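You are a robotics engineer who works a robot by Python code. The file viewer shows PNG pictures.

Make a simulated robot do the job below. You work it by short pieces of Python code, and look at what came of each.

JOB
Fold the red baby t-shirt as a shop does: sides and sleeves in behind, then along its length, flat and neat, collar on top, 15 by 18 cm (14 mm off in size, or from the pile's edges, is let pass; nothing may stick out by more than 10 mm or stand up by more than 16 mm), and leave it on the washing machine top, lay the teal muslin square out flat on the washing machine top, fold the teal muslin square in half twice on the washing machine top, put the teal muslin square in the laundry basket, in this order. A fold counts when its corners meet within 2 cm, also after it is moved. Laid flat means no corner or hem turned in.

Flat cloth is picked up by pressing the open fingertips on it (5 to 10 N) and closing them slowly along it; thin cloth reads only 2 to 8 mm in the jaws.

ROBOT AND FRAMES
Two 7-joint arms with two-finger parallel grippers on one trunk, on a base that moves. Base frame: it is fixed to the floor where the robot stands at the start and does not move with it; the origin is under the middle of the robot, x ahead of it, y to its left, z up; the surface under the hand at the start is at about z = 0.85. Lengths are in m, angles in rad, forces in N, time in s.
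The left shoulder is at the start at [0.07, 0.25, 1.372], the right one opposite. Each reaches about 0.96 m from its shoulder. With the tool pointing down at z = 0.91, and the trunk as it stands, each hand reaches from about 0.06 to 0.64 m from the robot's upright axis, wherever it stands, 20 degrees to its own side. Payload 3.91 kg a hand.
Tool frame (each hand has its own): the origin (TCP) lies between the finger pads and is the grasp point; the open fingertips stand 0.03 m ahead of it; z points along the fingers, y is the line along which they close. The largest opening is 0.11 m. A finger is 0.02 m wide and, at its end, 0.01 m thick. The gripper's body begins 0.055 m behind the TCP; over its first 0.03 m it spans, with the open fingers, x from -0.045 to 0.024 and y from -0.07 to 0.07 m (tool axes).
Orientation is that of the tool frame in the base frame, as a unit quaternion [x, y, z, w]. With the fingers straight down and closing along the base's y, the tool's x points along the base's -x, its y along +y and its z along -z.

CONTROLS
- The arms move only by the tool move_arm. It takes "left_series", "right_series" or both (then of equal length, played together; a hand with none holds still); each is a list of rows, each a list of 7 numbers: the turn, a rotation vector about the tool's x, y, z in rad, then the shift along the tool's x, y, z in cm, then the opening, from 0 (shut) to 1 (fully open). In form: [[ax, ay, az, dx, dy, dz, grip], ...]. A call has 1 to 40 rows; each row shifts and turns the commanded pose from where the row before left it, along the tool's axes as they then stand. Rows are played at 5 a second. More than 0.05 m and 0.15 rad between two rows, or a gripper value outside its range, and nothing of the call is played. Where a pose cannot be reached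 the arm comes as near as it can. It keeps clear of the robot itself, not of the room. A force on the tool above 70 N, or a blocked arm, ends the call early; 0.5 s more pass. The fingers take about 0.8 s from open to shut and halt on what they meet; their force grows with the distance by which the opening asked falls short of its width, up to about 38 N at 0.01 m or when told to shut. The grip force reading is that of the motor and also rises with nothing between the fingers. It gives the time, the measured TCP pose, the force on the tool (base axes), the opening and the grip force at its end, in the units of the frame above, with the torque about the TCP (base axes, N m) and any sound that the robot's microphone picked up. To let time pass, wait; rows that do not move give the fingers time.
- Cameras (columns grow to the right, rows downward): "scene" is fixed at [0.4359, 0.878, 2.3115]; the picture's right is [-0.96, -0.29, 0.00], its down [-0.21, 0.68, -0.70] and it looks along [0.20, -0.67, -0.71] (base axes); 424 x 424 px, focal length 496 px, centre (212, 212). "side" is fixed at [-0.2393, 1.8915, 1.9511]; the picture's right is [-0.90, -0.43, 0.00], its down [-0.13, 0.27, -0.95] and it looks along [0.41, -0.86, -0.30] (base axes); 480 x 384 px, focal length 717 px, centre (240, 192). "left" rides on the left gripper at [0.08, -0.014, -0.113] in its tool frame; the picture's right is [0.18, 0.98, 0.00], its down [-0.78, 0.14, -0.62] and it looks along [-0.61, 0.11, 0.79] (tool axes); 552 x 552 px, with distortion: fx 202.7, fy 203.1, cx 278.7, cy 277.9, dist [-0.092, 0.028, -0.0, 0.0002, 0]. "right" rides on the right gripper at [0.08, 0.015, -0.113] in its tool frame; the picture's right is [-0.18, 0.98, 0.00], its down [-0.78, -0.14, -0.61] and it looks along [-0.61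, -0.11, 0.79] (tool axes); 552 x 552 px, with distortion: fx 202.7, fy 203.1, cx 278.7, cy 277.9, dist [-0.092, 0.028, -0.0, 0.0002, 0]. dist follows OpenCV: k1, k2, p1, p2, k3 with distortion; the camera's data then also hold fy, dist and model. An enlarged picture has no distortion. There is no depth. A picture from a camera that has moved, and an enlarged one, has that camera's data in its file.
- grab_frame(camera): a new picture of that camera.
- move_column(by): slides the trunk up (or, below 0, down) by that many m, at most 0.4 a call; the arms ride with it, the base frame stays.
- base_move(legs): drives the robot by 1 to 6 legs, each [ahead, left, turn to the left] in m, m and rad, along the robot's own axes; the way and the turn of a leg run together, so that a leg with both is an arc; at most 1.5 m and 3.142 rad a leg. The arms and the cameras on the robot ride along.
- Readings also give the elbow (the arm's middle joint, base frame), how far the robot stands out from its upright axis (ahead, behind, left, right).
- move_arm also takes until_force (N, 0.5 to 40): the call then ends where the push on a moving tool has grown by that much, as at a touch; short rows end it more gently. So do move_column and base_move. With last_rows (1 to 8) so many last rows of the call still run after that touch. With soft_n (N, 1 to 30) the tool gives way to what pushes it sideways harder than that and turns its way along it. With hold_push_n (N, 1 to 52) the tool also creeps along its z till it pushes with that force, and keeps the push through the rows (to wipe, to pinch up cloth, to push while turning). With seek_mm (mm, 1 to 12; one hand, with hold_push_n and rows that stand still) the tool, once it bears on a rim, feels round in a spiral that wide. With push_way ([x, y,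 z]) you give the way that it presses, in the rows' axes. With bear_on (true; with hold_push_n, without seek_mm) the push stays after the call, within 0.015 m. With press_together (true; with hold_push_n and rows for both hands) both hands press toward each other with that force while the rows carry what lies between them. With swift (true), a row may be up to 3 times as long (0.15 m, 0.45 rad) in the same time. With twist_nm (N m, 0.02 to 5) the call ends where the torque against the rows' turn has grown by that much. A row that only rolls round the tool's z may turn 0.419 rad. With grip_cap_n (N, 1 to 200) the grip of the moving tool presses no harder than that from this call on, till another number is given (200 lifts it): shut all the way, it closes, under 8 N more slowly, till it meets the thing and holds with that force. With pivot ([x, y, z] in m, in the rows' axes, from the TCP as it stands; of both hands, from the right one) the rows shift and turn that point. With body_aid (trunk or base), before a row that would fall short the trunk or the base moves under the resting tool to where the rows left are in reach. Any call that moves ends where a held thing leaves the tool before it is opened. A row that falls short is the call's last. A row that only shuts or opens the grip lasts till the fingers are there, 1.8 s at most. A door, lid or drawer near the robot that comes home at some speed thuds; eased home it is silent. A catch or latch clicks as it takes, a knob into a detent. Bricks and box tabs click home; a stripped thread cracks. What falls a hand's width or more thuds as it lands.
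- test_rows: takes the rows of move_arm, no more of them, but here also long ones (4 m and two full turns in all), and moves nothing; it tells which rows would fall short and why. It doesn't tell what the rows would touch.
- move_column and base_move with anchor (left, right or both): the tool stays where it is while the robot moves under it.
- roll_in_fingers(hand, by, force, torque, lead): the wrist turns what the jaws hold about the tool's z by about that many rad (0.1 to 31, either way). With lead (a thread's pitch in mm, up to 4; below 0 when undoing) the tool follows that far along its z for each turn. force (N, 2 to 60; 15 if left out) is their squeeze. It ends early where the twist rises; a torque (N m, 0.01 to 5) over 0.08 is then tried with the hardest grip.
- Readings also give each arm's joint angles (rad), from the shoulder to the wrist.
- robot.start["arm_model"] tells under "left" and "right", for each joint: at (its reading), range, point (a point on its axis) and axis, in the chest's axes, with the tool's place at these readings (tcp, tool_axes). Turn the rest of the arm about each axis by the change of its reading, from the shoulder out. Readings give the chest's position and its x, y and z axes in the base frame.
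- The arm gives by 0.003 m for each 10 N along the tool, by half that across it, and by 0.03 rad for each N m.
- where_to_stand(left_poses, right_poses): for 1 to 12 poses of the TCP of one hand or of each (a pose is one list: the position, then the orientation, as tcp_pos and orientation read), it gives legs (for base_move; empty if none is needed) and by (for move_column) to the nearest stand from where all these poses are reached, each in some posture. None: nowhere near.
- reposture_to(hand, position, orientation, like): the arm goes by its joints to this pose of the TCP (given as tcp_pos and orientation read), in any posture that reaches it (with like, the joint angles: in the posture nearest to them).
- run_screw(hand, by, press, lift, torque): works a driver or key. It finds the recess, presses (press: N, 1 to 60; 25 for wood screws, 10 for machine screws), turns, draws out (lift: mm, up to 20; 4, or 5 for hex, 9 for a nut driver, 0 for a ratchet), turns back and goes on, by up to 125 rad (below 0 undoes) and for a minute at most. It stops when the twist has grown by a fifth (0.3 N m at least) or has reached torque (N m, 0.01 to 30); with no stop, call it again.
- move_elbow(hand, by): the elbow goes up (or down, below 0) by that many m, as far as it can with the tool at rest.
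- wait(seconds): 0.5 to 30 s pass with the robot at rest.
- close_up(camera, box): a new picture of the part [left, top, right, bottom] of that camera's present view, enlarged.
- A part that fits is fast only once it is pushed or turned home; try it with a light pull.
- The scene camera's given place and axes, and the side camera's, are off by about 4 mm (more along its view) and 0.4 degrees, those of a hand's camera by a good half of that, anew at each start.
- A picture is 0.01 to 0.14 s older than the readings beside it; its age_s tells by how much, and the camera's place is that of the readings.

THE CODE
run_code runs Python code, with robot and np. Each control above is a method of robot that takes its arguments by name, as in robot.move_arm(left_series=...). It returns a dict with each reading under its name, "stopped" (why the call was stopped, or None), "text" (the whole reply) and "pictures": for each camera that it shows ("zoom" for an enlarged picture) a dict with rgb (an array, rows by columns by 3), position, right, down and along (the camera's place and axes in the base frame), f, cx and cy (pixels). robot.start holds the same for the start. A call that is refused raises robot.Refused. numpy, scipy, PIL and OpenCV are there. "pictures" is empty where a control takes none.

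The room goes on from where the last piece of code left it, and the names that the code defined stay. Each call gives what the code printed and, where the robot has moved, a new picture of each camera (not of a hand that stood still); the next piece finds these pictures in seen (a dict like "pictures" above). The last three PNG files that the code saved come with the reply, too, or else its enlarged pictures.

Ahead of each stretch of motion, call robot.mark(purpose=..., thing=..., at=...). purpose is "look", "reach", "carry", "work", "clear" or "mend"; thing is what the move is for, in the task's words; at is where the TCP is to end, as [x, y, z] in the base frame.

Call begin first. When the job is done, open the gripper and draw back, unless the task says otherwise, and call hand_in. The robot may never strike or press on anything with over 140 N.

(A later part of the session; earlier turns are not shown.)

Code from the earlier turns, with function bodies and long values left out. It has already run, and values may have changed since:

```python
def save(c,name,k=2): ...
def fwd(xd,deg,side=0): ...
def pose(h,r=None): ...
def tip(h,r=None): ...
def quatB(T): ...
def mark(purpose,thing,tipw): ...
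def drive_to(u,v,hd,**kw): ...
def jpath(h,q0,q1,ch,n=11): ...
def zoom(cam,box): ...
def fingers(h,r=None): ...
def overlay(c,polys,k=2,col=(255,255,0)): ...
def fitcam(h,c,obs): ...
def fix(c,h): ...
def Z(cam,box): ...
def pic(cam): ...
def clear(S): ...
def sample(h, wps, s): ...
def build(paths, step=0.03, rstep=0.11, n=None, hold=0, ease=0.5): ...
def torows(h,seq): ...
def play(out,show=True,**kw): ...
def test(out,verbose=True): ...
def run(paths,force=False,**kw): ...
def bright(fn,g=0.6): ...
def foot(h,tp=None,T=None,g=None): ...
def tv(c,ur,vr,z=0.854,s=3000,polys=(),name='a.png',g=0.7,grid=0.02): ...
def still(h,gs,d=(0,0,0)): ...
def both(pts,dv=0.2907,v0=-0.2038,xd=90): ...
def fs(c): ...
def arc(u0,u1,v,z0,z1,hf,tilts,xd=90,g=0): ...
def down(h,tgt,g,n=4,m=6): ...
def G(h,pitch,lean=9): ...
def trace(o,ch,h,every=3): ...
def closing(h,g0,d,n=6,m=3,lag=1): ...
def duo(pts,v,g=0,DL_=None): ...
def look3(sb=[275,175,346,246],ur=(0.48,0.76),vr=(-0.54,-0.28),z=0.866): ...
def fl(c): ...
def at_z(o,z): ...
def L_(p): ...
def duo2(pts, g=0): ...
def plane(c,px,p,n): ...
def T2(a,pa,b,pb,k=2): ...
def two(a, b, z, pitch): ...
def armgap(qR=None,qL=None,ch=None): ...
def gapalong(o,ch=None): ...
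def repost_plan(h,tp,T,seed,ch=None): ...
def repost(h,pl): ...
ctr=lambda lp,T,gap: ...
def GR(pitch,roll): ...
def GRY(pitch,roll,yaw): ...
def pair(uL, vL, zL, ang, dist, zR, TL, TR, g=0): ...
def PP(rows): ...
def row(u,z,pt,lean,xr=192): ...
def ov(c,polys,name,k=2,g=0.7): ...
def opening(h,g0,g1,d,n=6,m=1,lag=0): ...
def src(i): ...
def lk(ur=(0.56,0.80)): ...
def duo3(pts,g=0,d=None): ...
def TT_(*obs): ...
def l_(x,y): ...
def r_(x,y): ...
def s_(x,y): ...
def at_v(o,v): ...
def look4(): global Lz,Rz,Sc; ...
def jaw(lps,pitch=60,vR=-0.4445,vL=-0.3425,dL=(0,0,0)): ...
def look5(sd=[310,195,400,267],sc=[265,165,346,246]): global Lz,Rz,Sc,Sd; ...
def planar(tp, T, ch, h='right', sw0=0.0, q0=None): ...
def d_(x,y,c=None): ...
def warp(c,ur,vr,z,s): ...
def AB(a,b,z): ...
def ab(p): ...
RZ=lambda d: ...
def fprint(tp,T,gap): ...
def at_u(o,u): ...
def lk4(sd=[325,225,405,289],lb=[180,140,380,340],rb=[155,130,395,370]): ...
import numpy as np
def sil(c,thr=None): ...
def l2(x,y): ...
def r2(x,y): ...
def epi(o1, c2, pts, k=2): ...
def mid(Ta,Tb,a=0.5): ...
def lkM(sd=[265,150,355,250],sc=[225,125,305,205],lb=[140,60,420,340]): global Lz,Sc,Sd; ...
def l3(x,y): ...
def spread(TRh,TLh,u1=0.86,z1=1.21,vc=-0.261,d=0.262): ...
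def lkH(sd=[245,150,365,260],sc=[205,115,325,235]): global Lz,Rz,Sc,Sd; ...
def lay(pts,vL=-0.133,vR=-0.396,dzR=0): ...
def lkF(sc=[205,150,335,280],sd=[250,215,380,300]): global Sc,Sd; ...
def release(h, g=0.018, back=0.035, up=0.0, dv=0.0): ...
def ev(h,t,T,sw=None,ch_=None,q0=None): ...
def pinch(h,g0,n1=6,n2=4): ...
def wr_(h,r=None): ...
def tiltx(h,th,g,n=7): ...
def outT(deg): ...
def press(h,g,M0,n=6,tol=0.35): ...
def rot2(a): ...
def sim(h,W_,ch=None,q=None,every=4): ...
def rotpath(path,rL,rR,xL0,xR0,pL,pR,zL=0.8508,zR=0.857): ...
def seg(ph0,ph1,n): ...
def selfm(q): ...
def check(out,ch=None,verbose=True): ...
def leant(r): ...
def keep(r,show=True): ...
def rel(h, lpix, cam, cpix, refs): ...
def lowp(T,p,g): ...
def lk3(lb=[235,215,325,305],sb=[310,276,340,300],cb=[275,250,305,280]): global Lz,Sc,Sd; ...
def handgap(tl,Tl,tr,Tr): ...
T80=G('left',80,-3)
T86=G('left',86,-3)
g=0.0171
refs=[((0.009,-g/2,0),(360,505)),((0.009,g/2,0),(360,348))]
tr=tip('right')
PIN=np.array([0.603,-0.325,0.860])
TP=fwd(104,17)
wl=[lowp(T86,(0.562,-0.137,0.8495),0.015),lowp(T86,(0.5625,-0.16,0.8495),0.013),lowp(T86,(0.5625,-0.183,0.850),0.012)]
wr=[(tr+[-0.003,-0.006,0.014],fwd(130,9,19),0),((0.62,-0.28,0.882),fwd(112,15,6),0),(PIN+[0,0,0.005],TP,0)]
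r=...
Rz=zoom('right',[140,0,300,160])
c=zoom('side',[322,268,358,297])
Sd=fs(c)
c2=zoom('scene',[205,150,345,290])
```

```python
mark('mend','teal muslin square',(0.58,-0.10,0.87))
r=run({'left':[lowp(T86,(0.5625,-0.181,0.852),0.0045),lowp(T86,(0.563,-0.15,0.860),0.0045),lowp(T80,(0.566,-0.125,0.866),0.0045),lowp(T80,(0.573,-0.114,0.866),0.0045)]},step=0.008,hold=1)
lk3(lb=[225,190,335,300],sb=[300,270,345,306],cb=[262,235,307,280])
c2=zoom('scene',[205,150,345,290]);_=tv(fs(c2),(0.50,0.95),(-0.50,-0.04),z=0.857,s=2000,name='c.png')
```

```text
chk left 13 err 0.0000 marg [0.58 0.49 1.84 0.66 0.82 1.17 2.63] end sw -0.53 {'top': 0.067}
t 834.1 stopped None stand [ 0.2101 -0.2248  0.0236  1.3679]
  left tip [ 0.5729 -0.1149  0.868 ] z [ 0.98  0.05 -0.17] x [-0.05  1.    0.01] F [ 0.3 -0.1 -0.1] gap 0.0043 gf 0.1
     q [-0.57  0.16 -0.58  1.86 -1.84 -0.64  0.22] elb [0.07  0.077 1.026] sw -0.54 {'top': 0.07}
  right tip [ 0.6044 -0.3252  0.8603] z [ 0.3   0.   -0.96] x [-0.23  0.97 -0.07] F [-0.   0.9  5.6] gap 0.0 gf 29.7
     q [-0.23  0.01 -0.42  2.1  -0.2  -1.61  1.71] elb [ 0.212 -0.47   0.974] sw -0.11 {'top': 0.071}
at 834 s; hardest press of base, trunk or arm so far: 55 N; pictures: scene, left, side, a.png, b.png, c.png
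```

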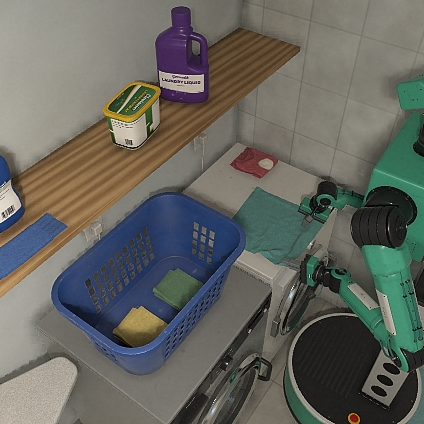

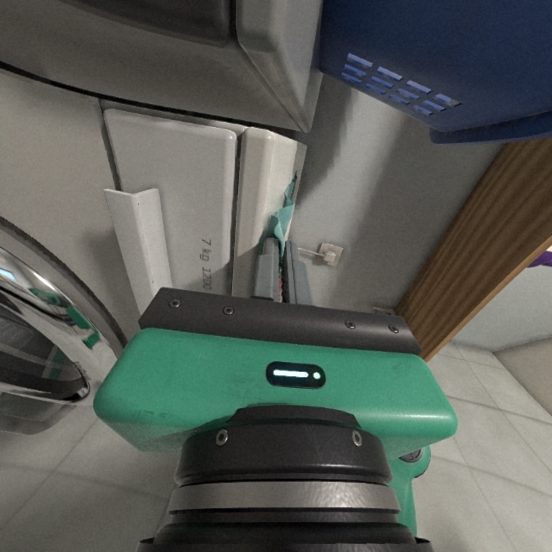

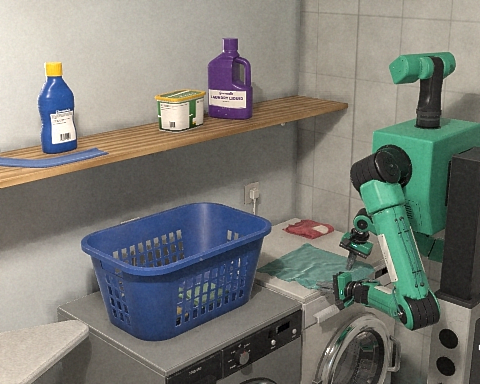

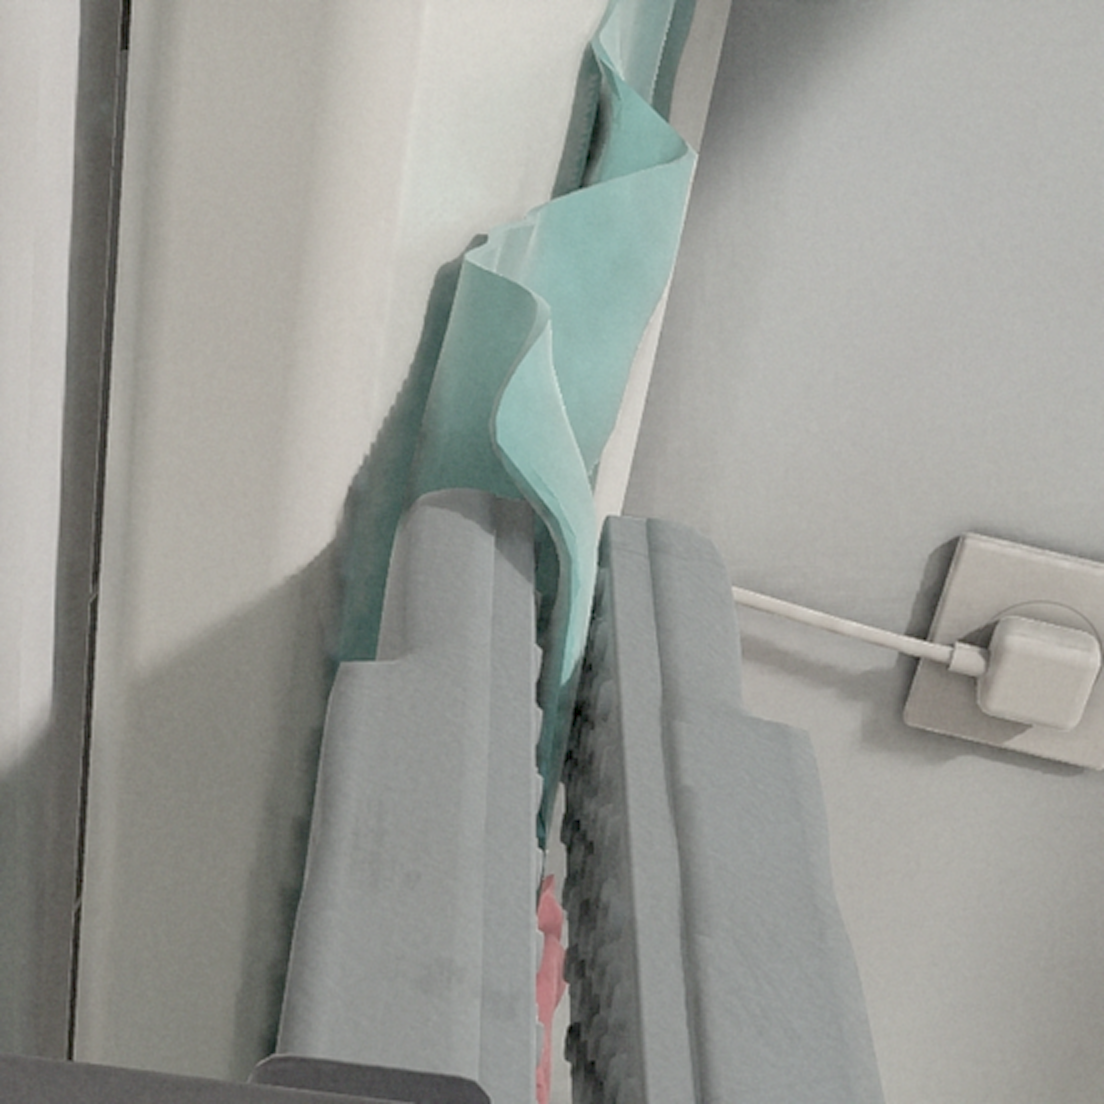

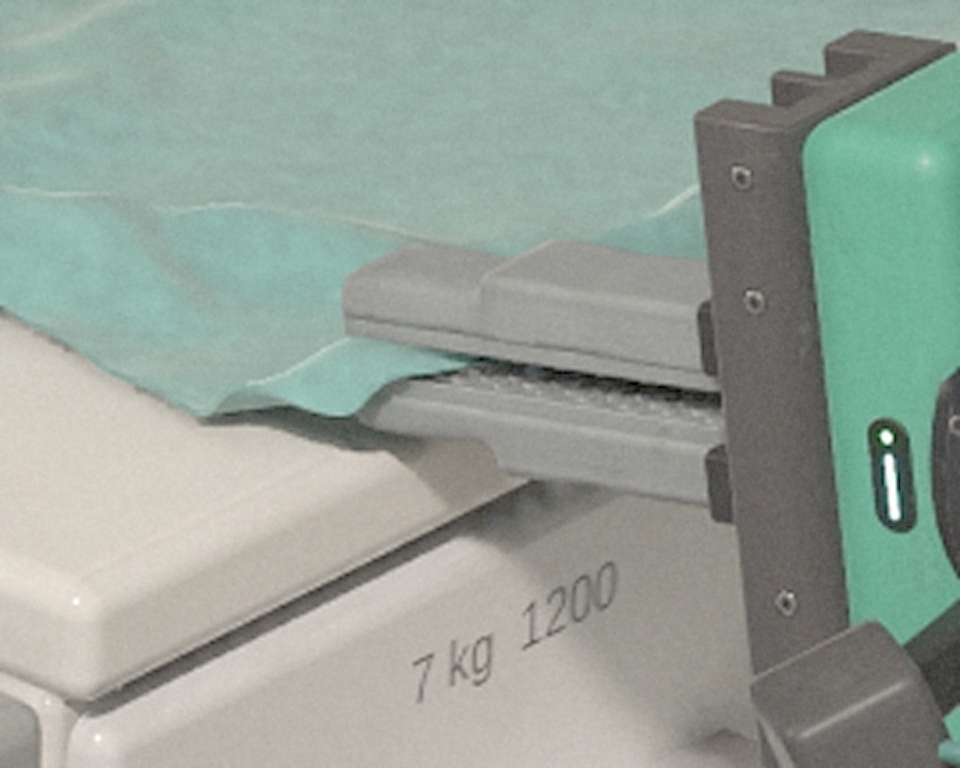

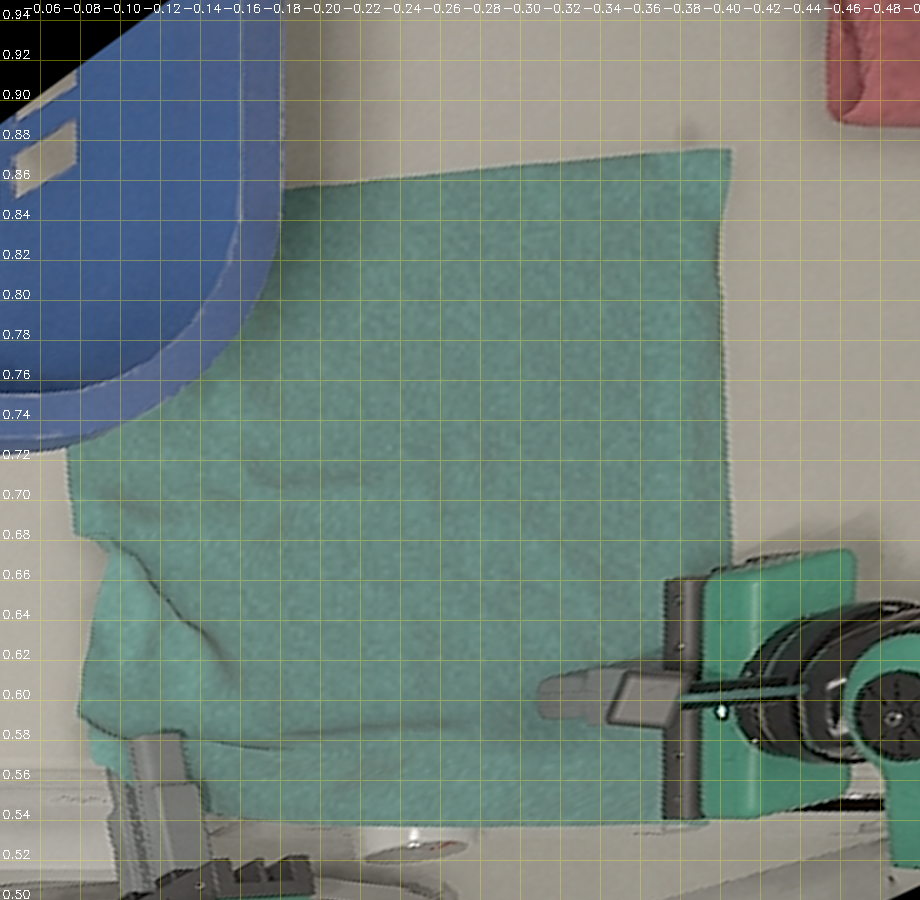

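```python
r=run({'left':[lowp(T80,(0.571,-0.114,0.866),0.034)]},step=0.008,hold=1)
lk3(lb=[240,215,310,285],sb=[311,279,333,297],cb=[274,250,298,274])
```

```text
chk left 4 err 0.0000 marg [0.56 0.54 1.99 0.62 1.03 1.37 2.8 ] end sw -0.56 {'top': 0.067}
t 835.3 stopped None stand [ 0.2101 -0.2248  0.0236  1.3679]
  left tip [ 0.5744 -0.1139  0.8825] z [ 0.98  0.05 -0.17] x [-0.05  1.    0.01] F [ 0.6 -0.2 -0.2] gap 0.0339 gf 0.1
     q [-0.59  0.15 -0.57  1.9  -1.81 -0.62  0.16] elb [0.063 0.073 1.029] sw -0.56 {'top': 0.07}
  right tip [ 0.6043 -0.3251  0.8604] z [ 0.3   0.   -0.96] x [-0.23  0.97 -0.07] F [0.  0.5 5.3] gap 0.0 gf 29.9
     q [-0.23  0.01 -0.42  2.1  -0.2  -1.61  1.71] elb [ 0.212 -0.47   0.974] sw -0.11 {'top': 0.071}
at 835 s; hardest press of base, trunk or arm so far: 55 N; pictures: scene, left, side, a.png, b.png, c.png
```

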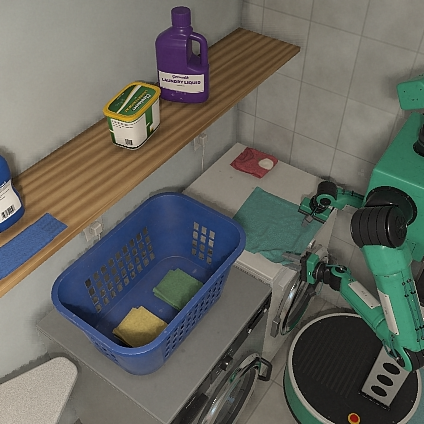

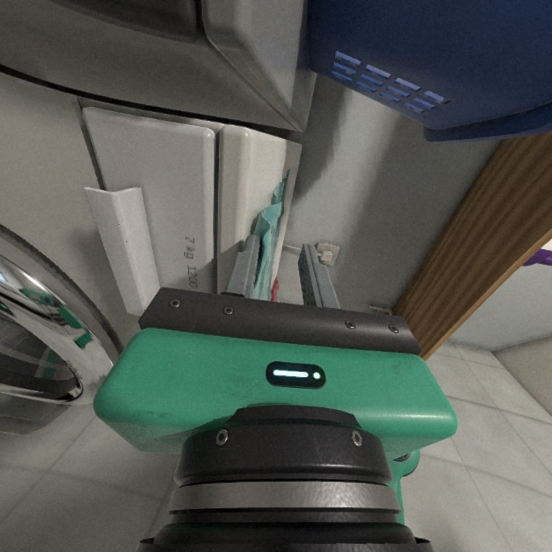

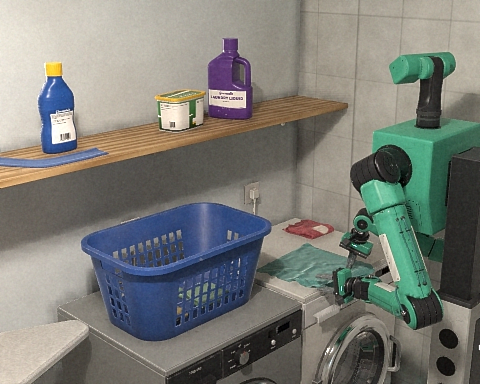

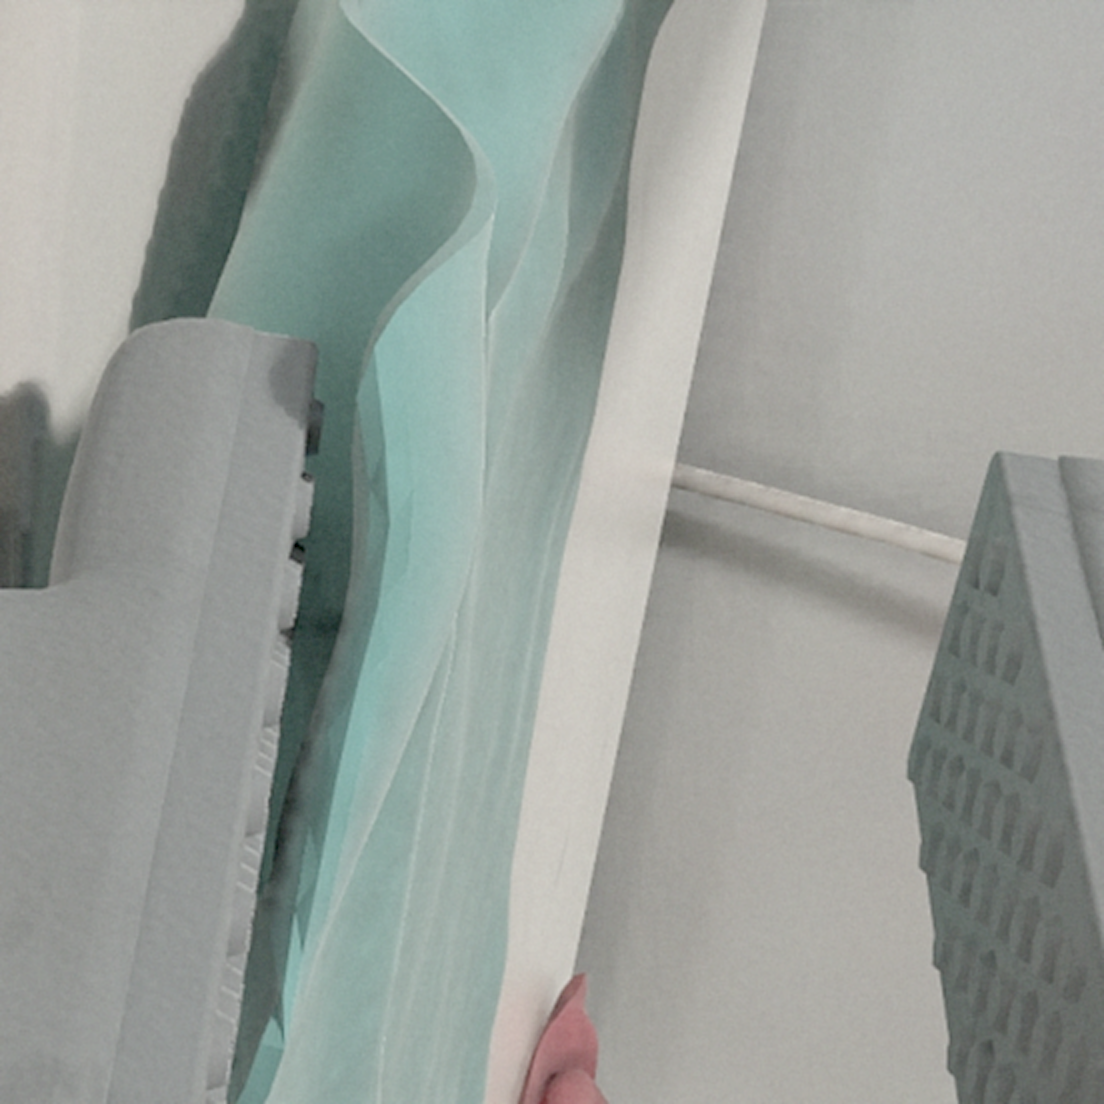

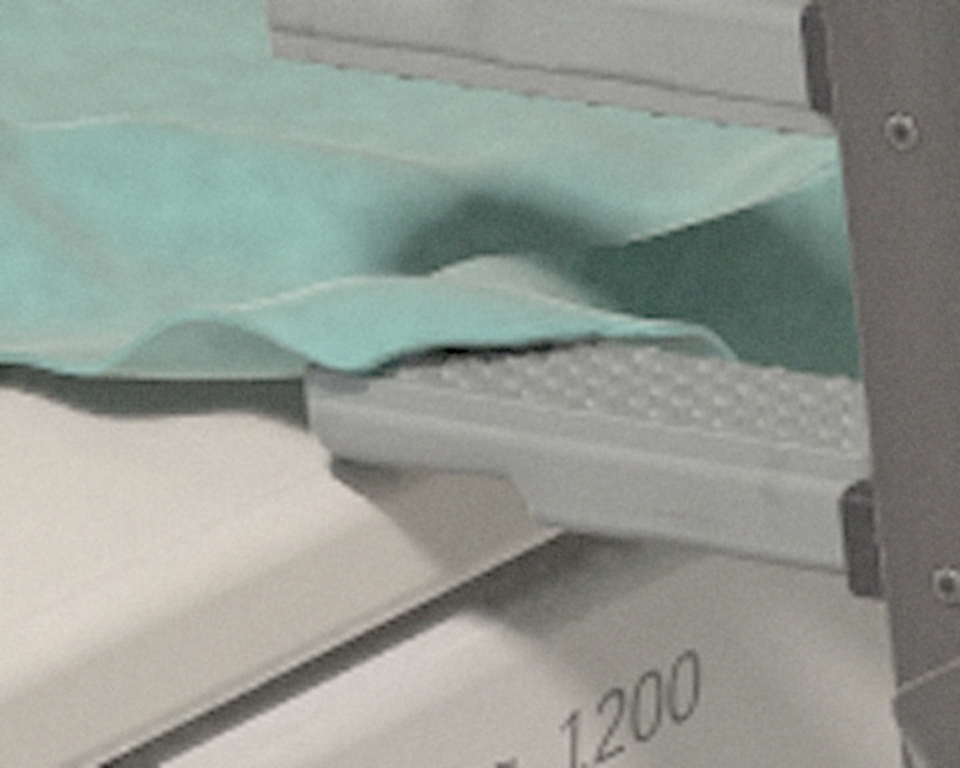

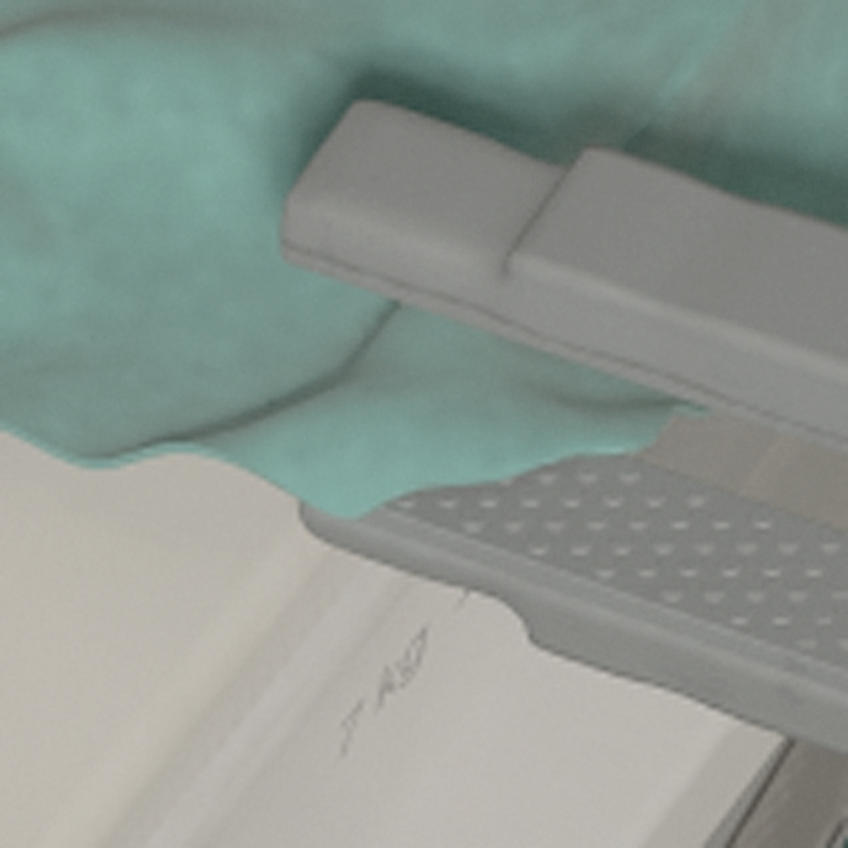

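```python
mark('mend','teal muslin square',(0.54,-0.165,0.835))
r=run({'left':[lowp(T80,(0.553,-0.114,0.862),0.036),lowp(T80,(0.533,-0.116,0.845),0.042),lowp(T80,(0.522,-0.14,0.818),0.05),lowp(T80,(0.528,-0.176,0.808),0.055)]},step=0.012,hold=1)
lk3(lb=[215,140,365,290],sb=[305,270,350,306],cb=[268,238,312,282])
```

```text
chk left 13 err 0.0000 marg [0.53 0.49 1.86 0.61 0.87 1.22 2.67] end sw -0.76 {}
t 838.6 stopped None stand [ 0.2101 -0.2248  0.0236  1.3676]
  left tip [ 0.5328 -0.1767  0.8347] z [ 0.98  0.06 -0.18] x [-0.06  1.    0.01] F [ 0.8 -0.6 -0.1] gap 0.0551 gf 0.0
     q [-0.56  0.09 -0.7   1.69 -1.99 -0.79  0.32] elb [0.07  0.045 1.022] sw -0.78 {}
  right tip [ 0.6045 -0.325   0.8603] z [ 0.29 -0.   -0.96] x [-0.24  0.97 -0.07] F [-1.1 -0.1  5.2] gap 0.0 gf 30.0
     q [-0.22  0.01 -0.42  2.1  -0.2  -1.62  1.71] elb [ 0.214 -0.47   0.974] sw -0.11 {'top': 0.071}
at 839 s; hardest press of base, trunk or arm so far: 55 N; pictures: scene, left, side, a.png, b.png, c.png
```

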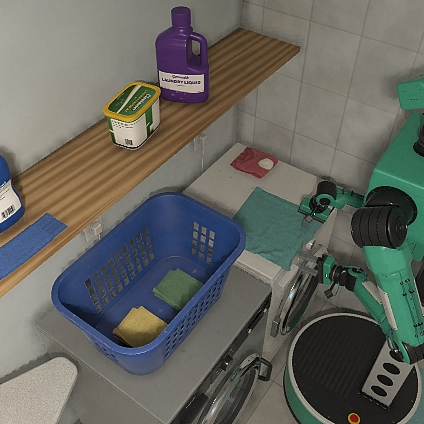

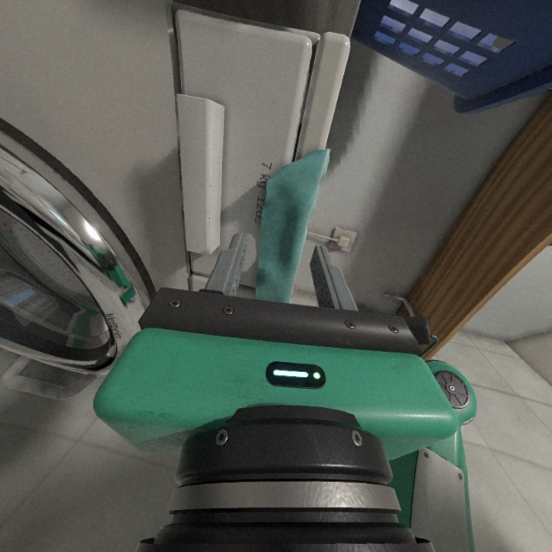

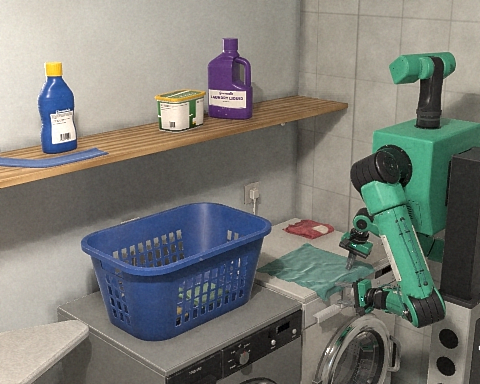

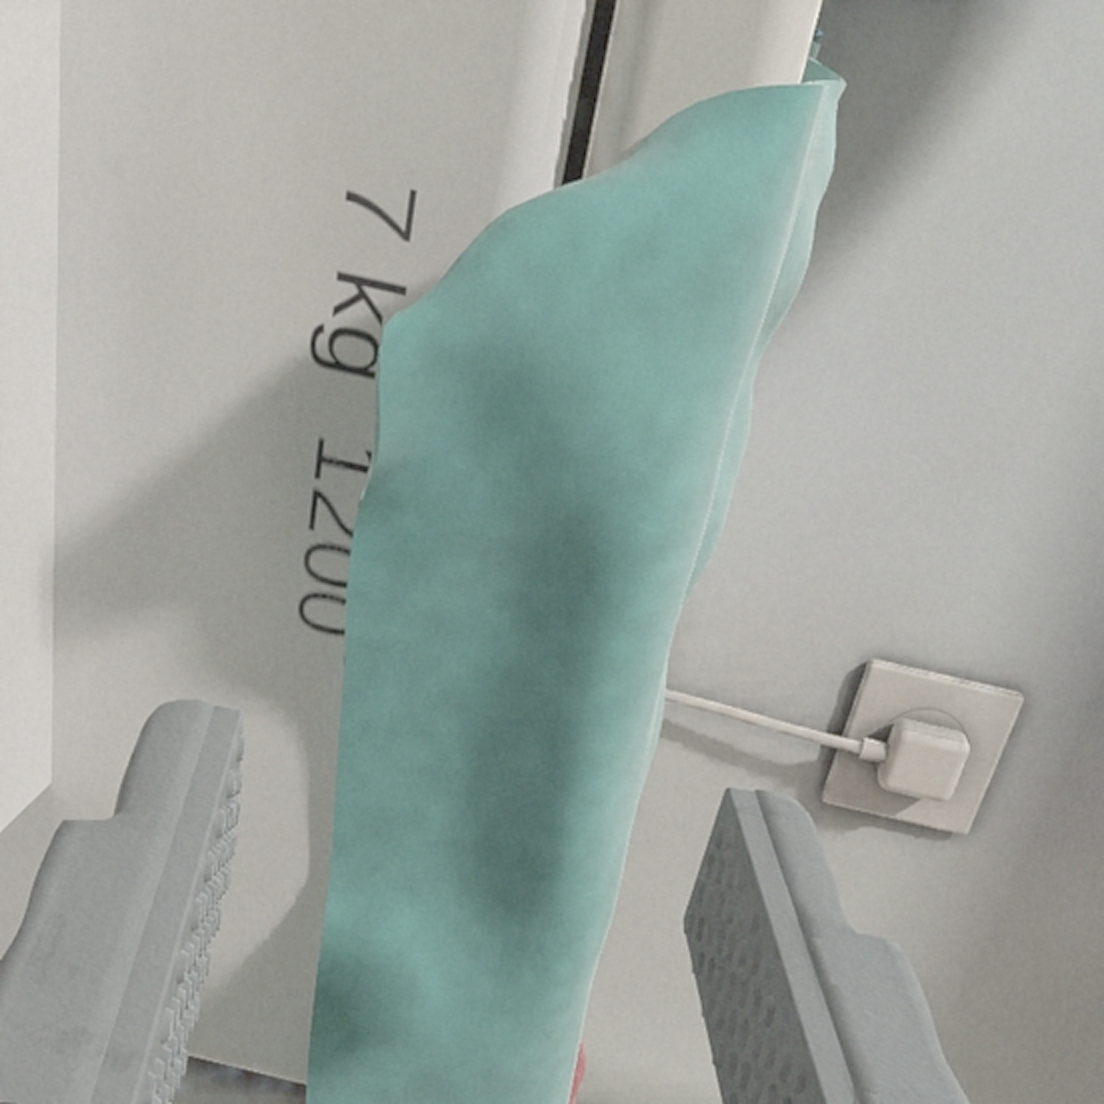

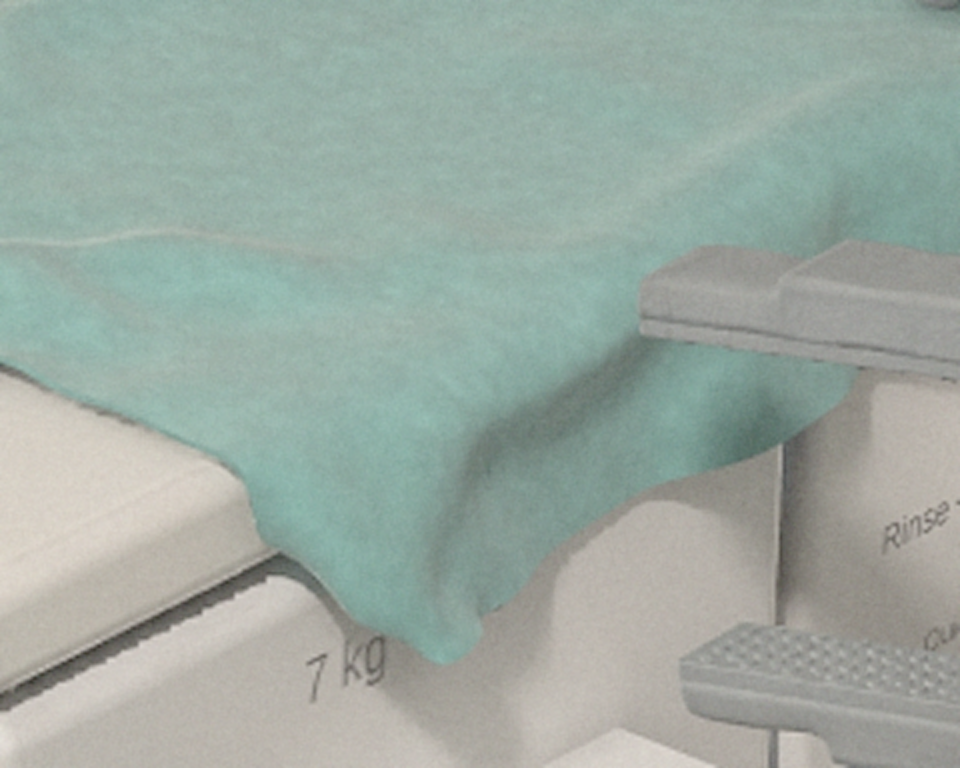

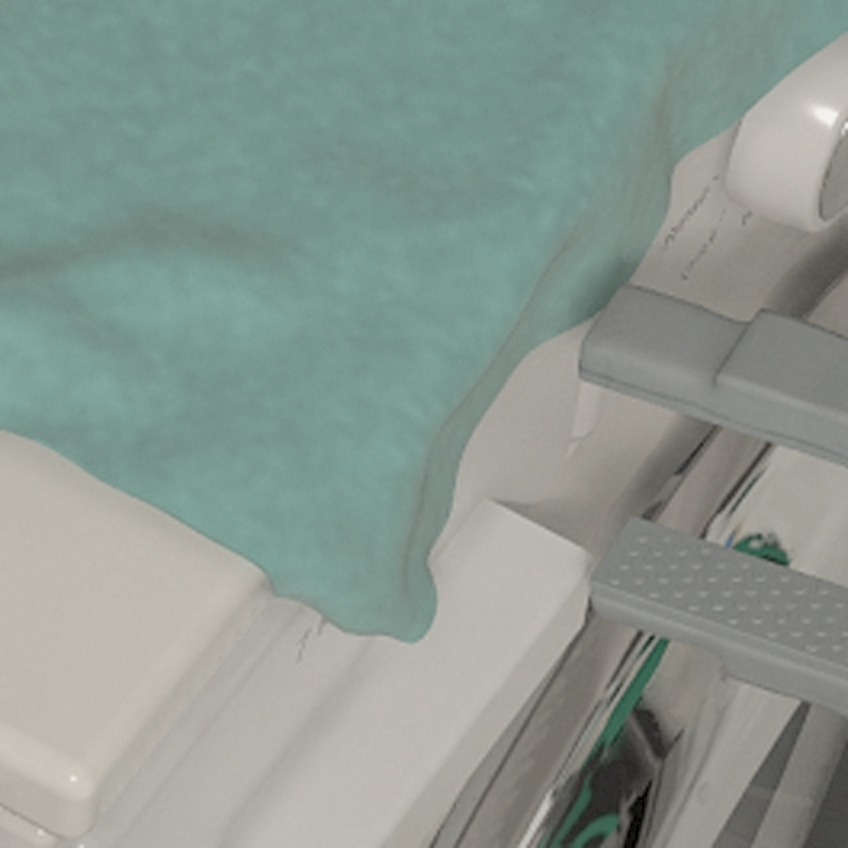

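```python
g=0.0551;refs=[((0.009,-g/2,0),(681,660)),((0.009,g/2,0),(641,335))]
for nm,b,c in [('corner',(445,664),(385,318)),('nub',(490,612),(361,497))]:
    print(nm,rel('left',c,Sd,b,refs))
for nm,a,b in [('in',(528,357),(655,488)),('bulge',(625,285),(790,443)),('bulge2',(668,205),(848,395))]:
    print(nm,TT_(s_(*a),d_(*b)))
c=zoom('left',[250,172,286,216]);save(c,'a.png',2);bright('a.png',0.6)
c=zoom('side',[321,292,335,303]);save(c,'b.png',2);bright('b.png',0.6)
Rz=zoom('right',[120,0,300,180]);save(Rz,'c.png',2);bright('c.png',0.6)
```

```text
corner (array([ 0.5462, -0.129 ,  0.8144]), array([ 46.6, -17.5,  19.5]), array([1.4, 1.4]))
nub (array([ 0.5531, -0.1497,  0.8137]), array([ 25.6, -17. ,  25.2]), array([0.8, 0.8]))
in (array([ 0.5618, -0.1937,  0.813 ]), array([2.3, 2.3]))
bulge (array([ 0.5543, -0.221 ,  0.8145]), array([2.7, 2.7]))
bulge2 (array([ 0.5578, -0.2434,  0.8151]), array([1.7, 1.7]))
at 839 s; hardest press of base, trunk or arm so far: 55 N; pictures: a.png, b.png, c.png
```

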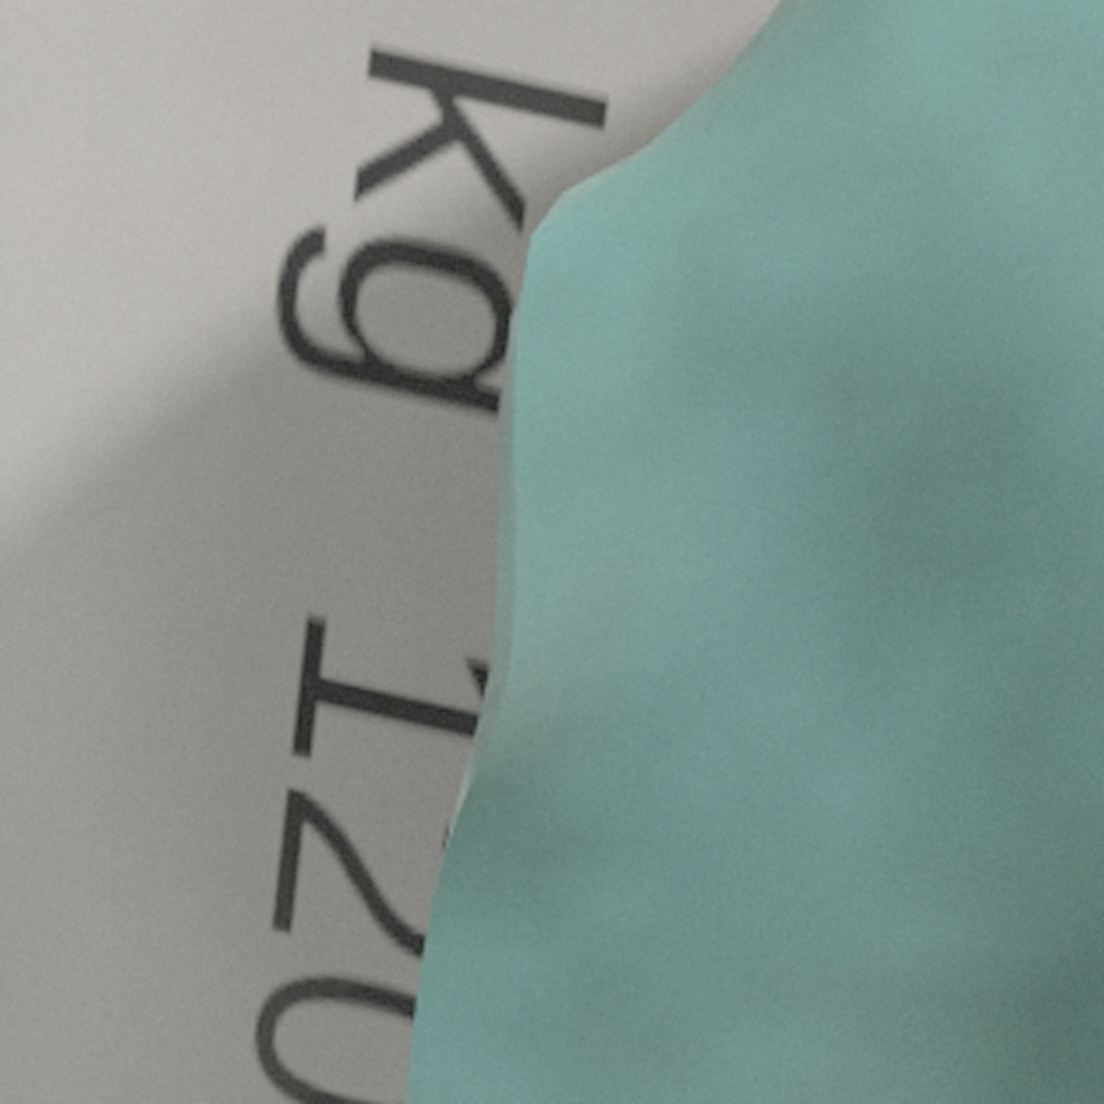

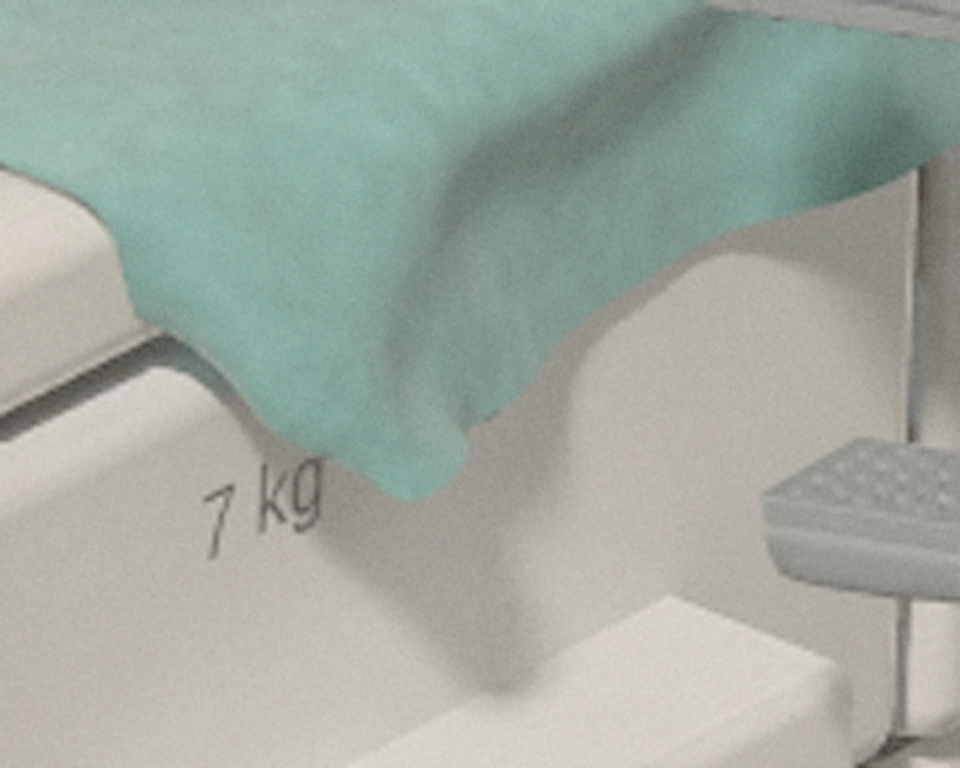

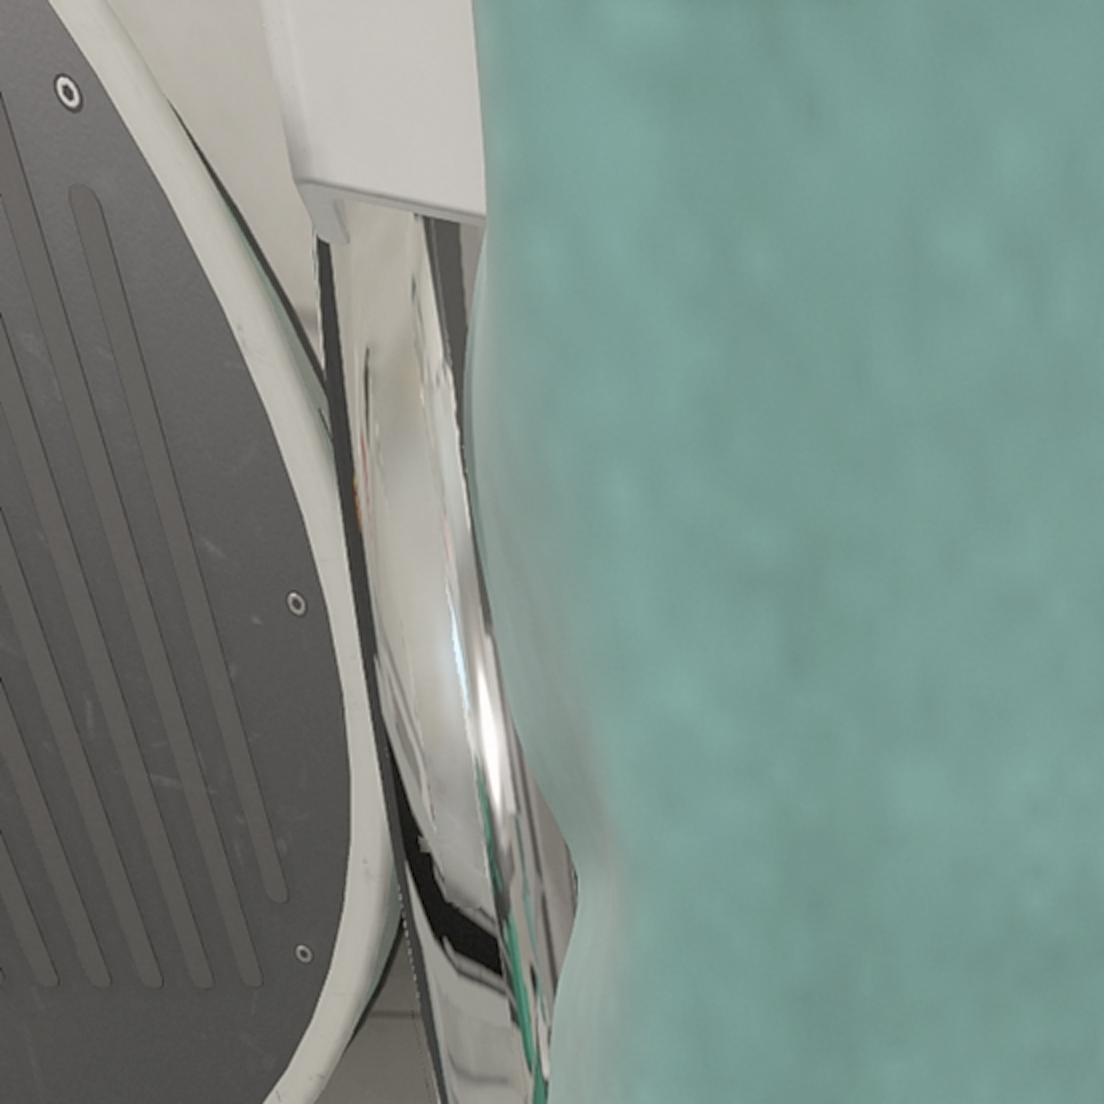

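```python
print(tip('left'), tip('right'))
vC=-0.230
wl=[lowp(T80,(0.532,-0.212,0.802),0.058),lowp(T80,(0.548,vC,0.800),0.060),lowp(T80,(0.5625,vC,0.801),0.060),lowp(T80,(0.562,vC,0.812),0.052),lowp(T86,(0.553,vC,0.830),0.036),lowp(T86,(0.543,vC,0.846),0.022),lowp(T86,(0.543,vC,0.851),0.018),lowp(T86,(0.562,vC,0.851),0.016)]
print([round(handgap(w[0],w[1],tip('right'),pose('right')[1]),3) for w in wl])
mark('mend','teal muslin square',(0.57,-0.219,0.864))
r=run({'left':wl},step=0.008,rstep=0.07,hold=1)
if r: lk3(lb=[215,130,365,290],sb=[312,262,362,302],cb=[270,225,322,277])
```

```text
[ 0.5328 -0.1767  0.8347] [ 0.6045 -0.325   0.8603]
[np.float64(0.075), np.float64(0.063), np.float64(0.054), np.float64(0.049), np.float64(0.061), np.float64(0.062), np.float64(0.06), np.float64(0.047)]
 chk left 22 err 0.0000 marg [0.59 0.36 1.78 0.83 0.76 1.12 2.63] end sw -0.68 {'top': 0.068}
t 843.0 stopped None stand [ 0.2101 -0.2248  0.0236  1.368 ]
  left tip [ 0.5624 -0.2298  0.8599] z [ 1.    0.06 -0.06] x [-0.06  1.    0.  ] F [ 0.2 -0.3 -0.3] gap 0.0148 gf 0.1
     q [-0.47  0.   -0.77  1.59 -2.09 -0.87  0.35] elb [0.105 0.011 1.004] sw -0.68 {'top': 0.078}
  right tip [ 0.605  -0.3252  0.8603] z [ 0.29 -0.   -0.96] x [-0.24  0.97 -0.07] F [-1.5  0.1  6. ] gap 0.0 gf 28.8
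     q [-0.22  0.01 -0.42  2.1  -0.2  -1.62  1.71] elb [ 0.213 -0.469  0.974] sw -0.11 {'wall': 0.08, 'top': 0.071}
at 843 s; hardest press of base, trunk or arm so far: 55 N; pictures: scene, left, side, a.png, b.png, c.png
```

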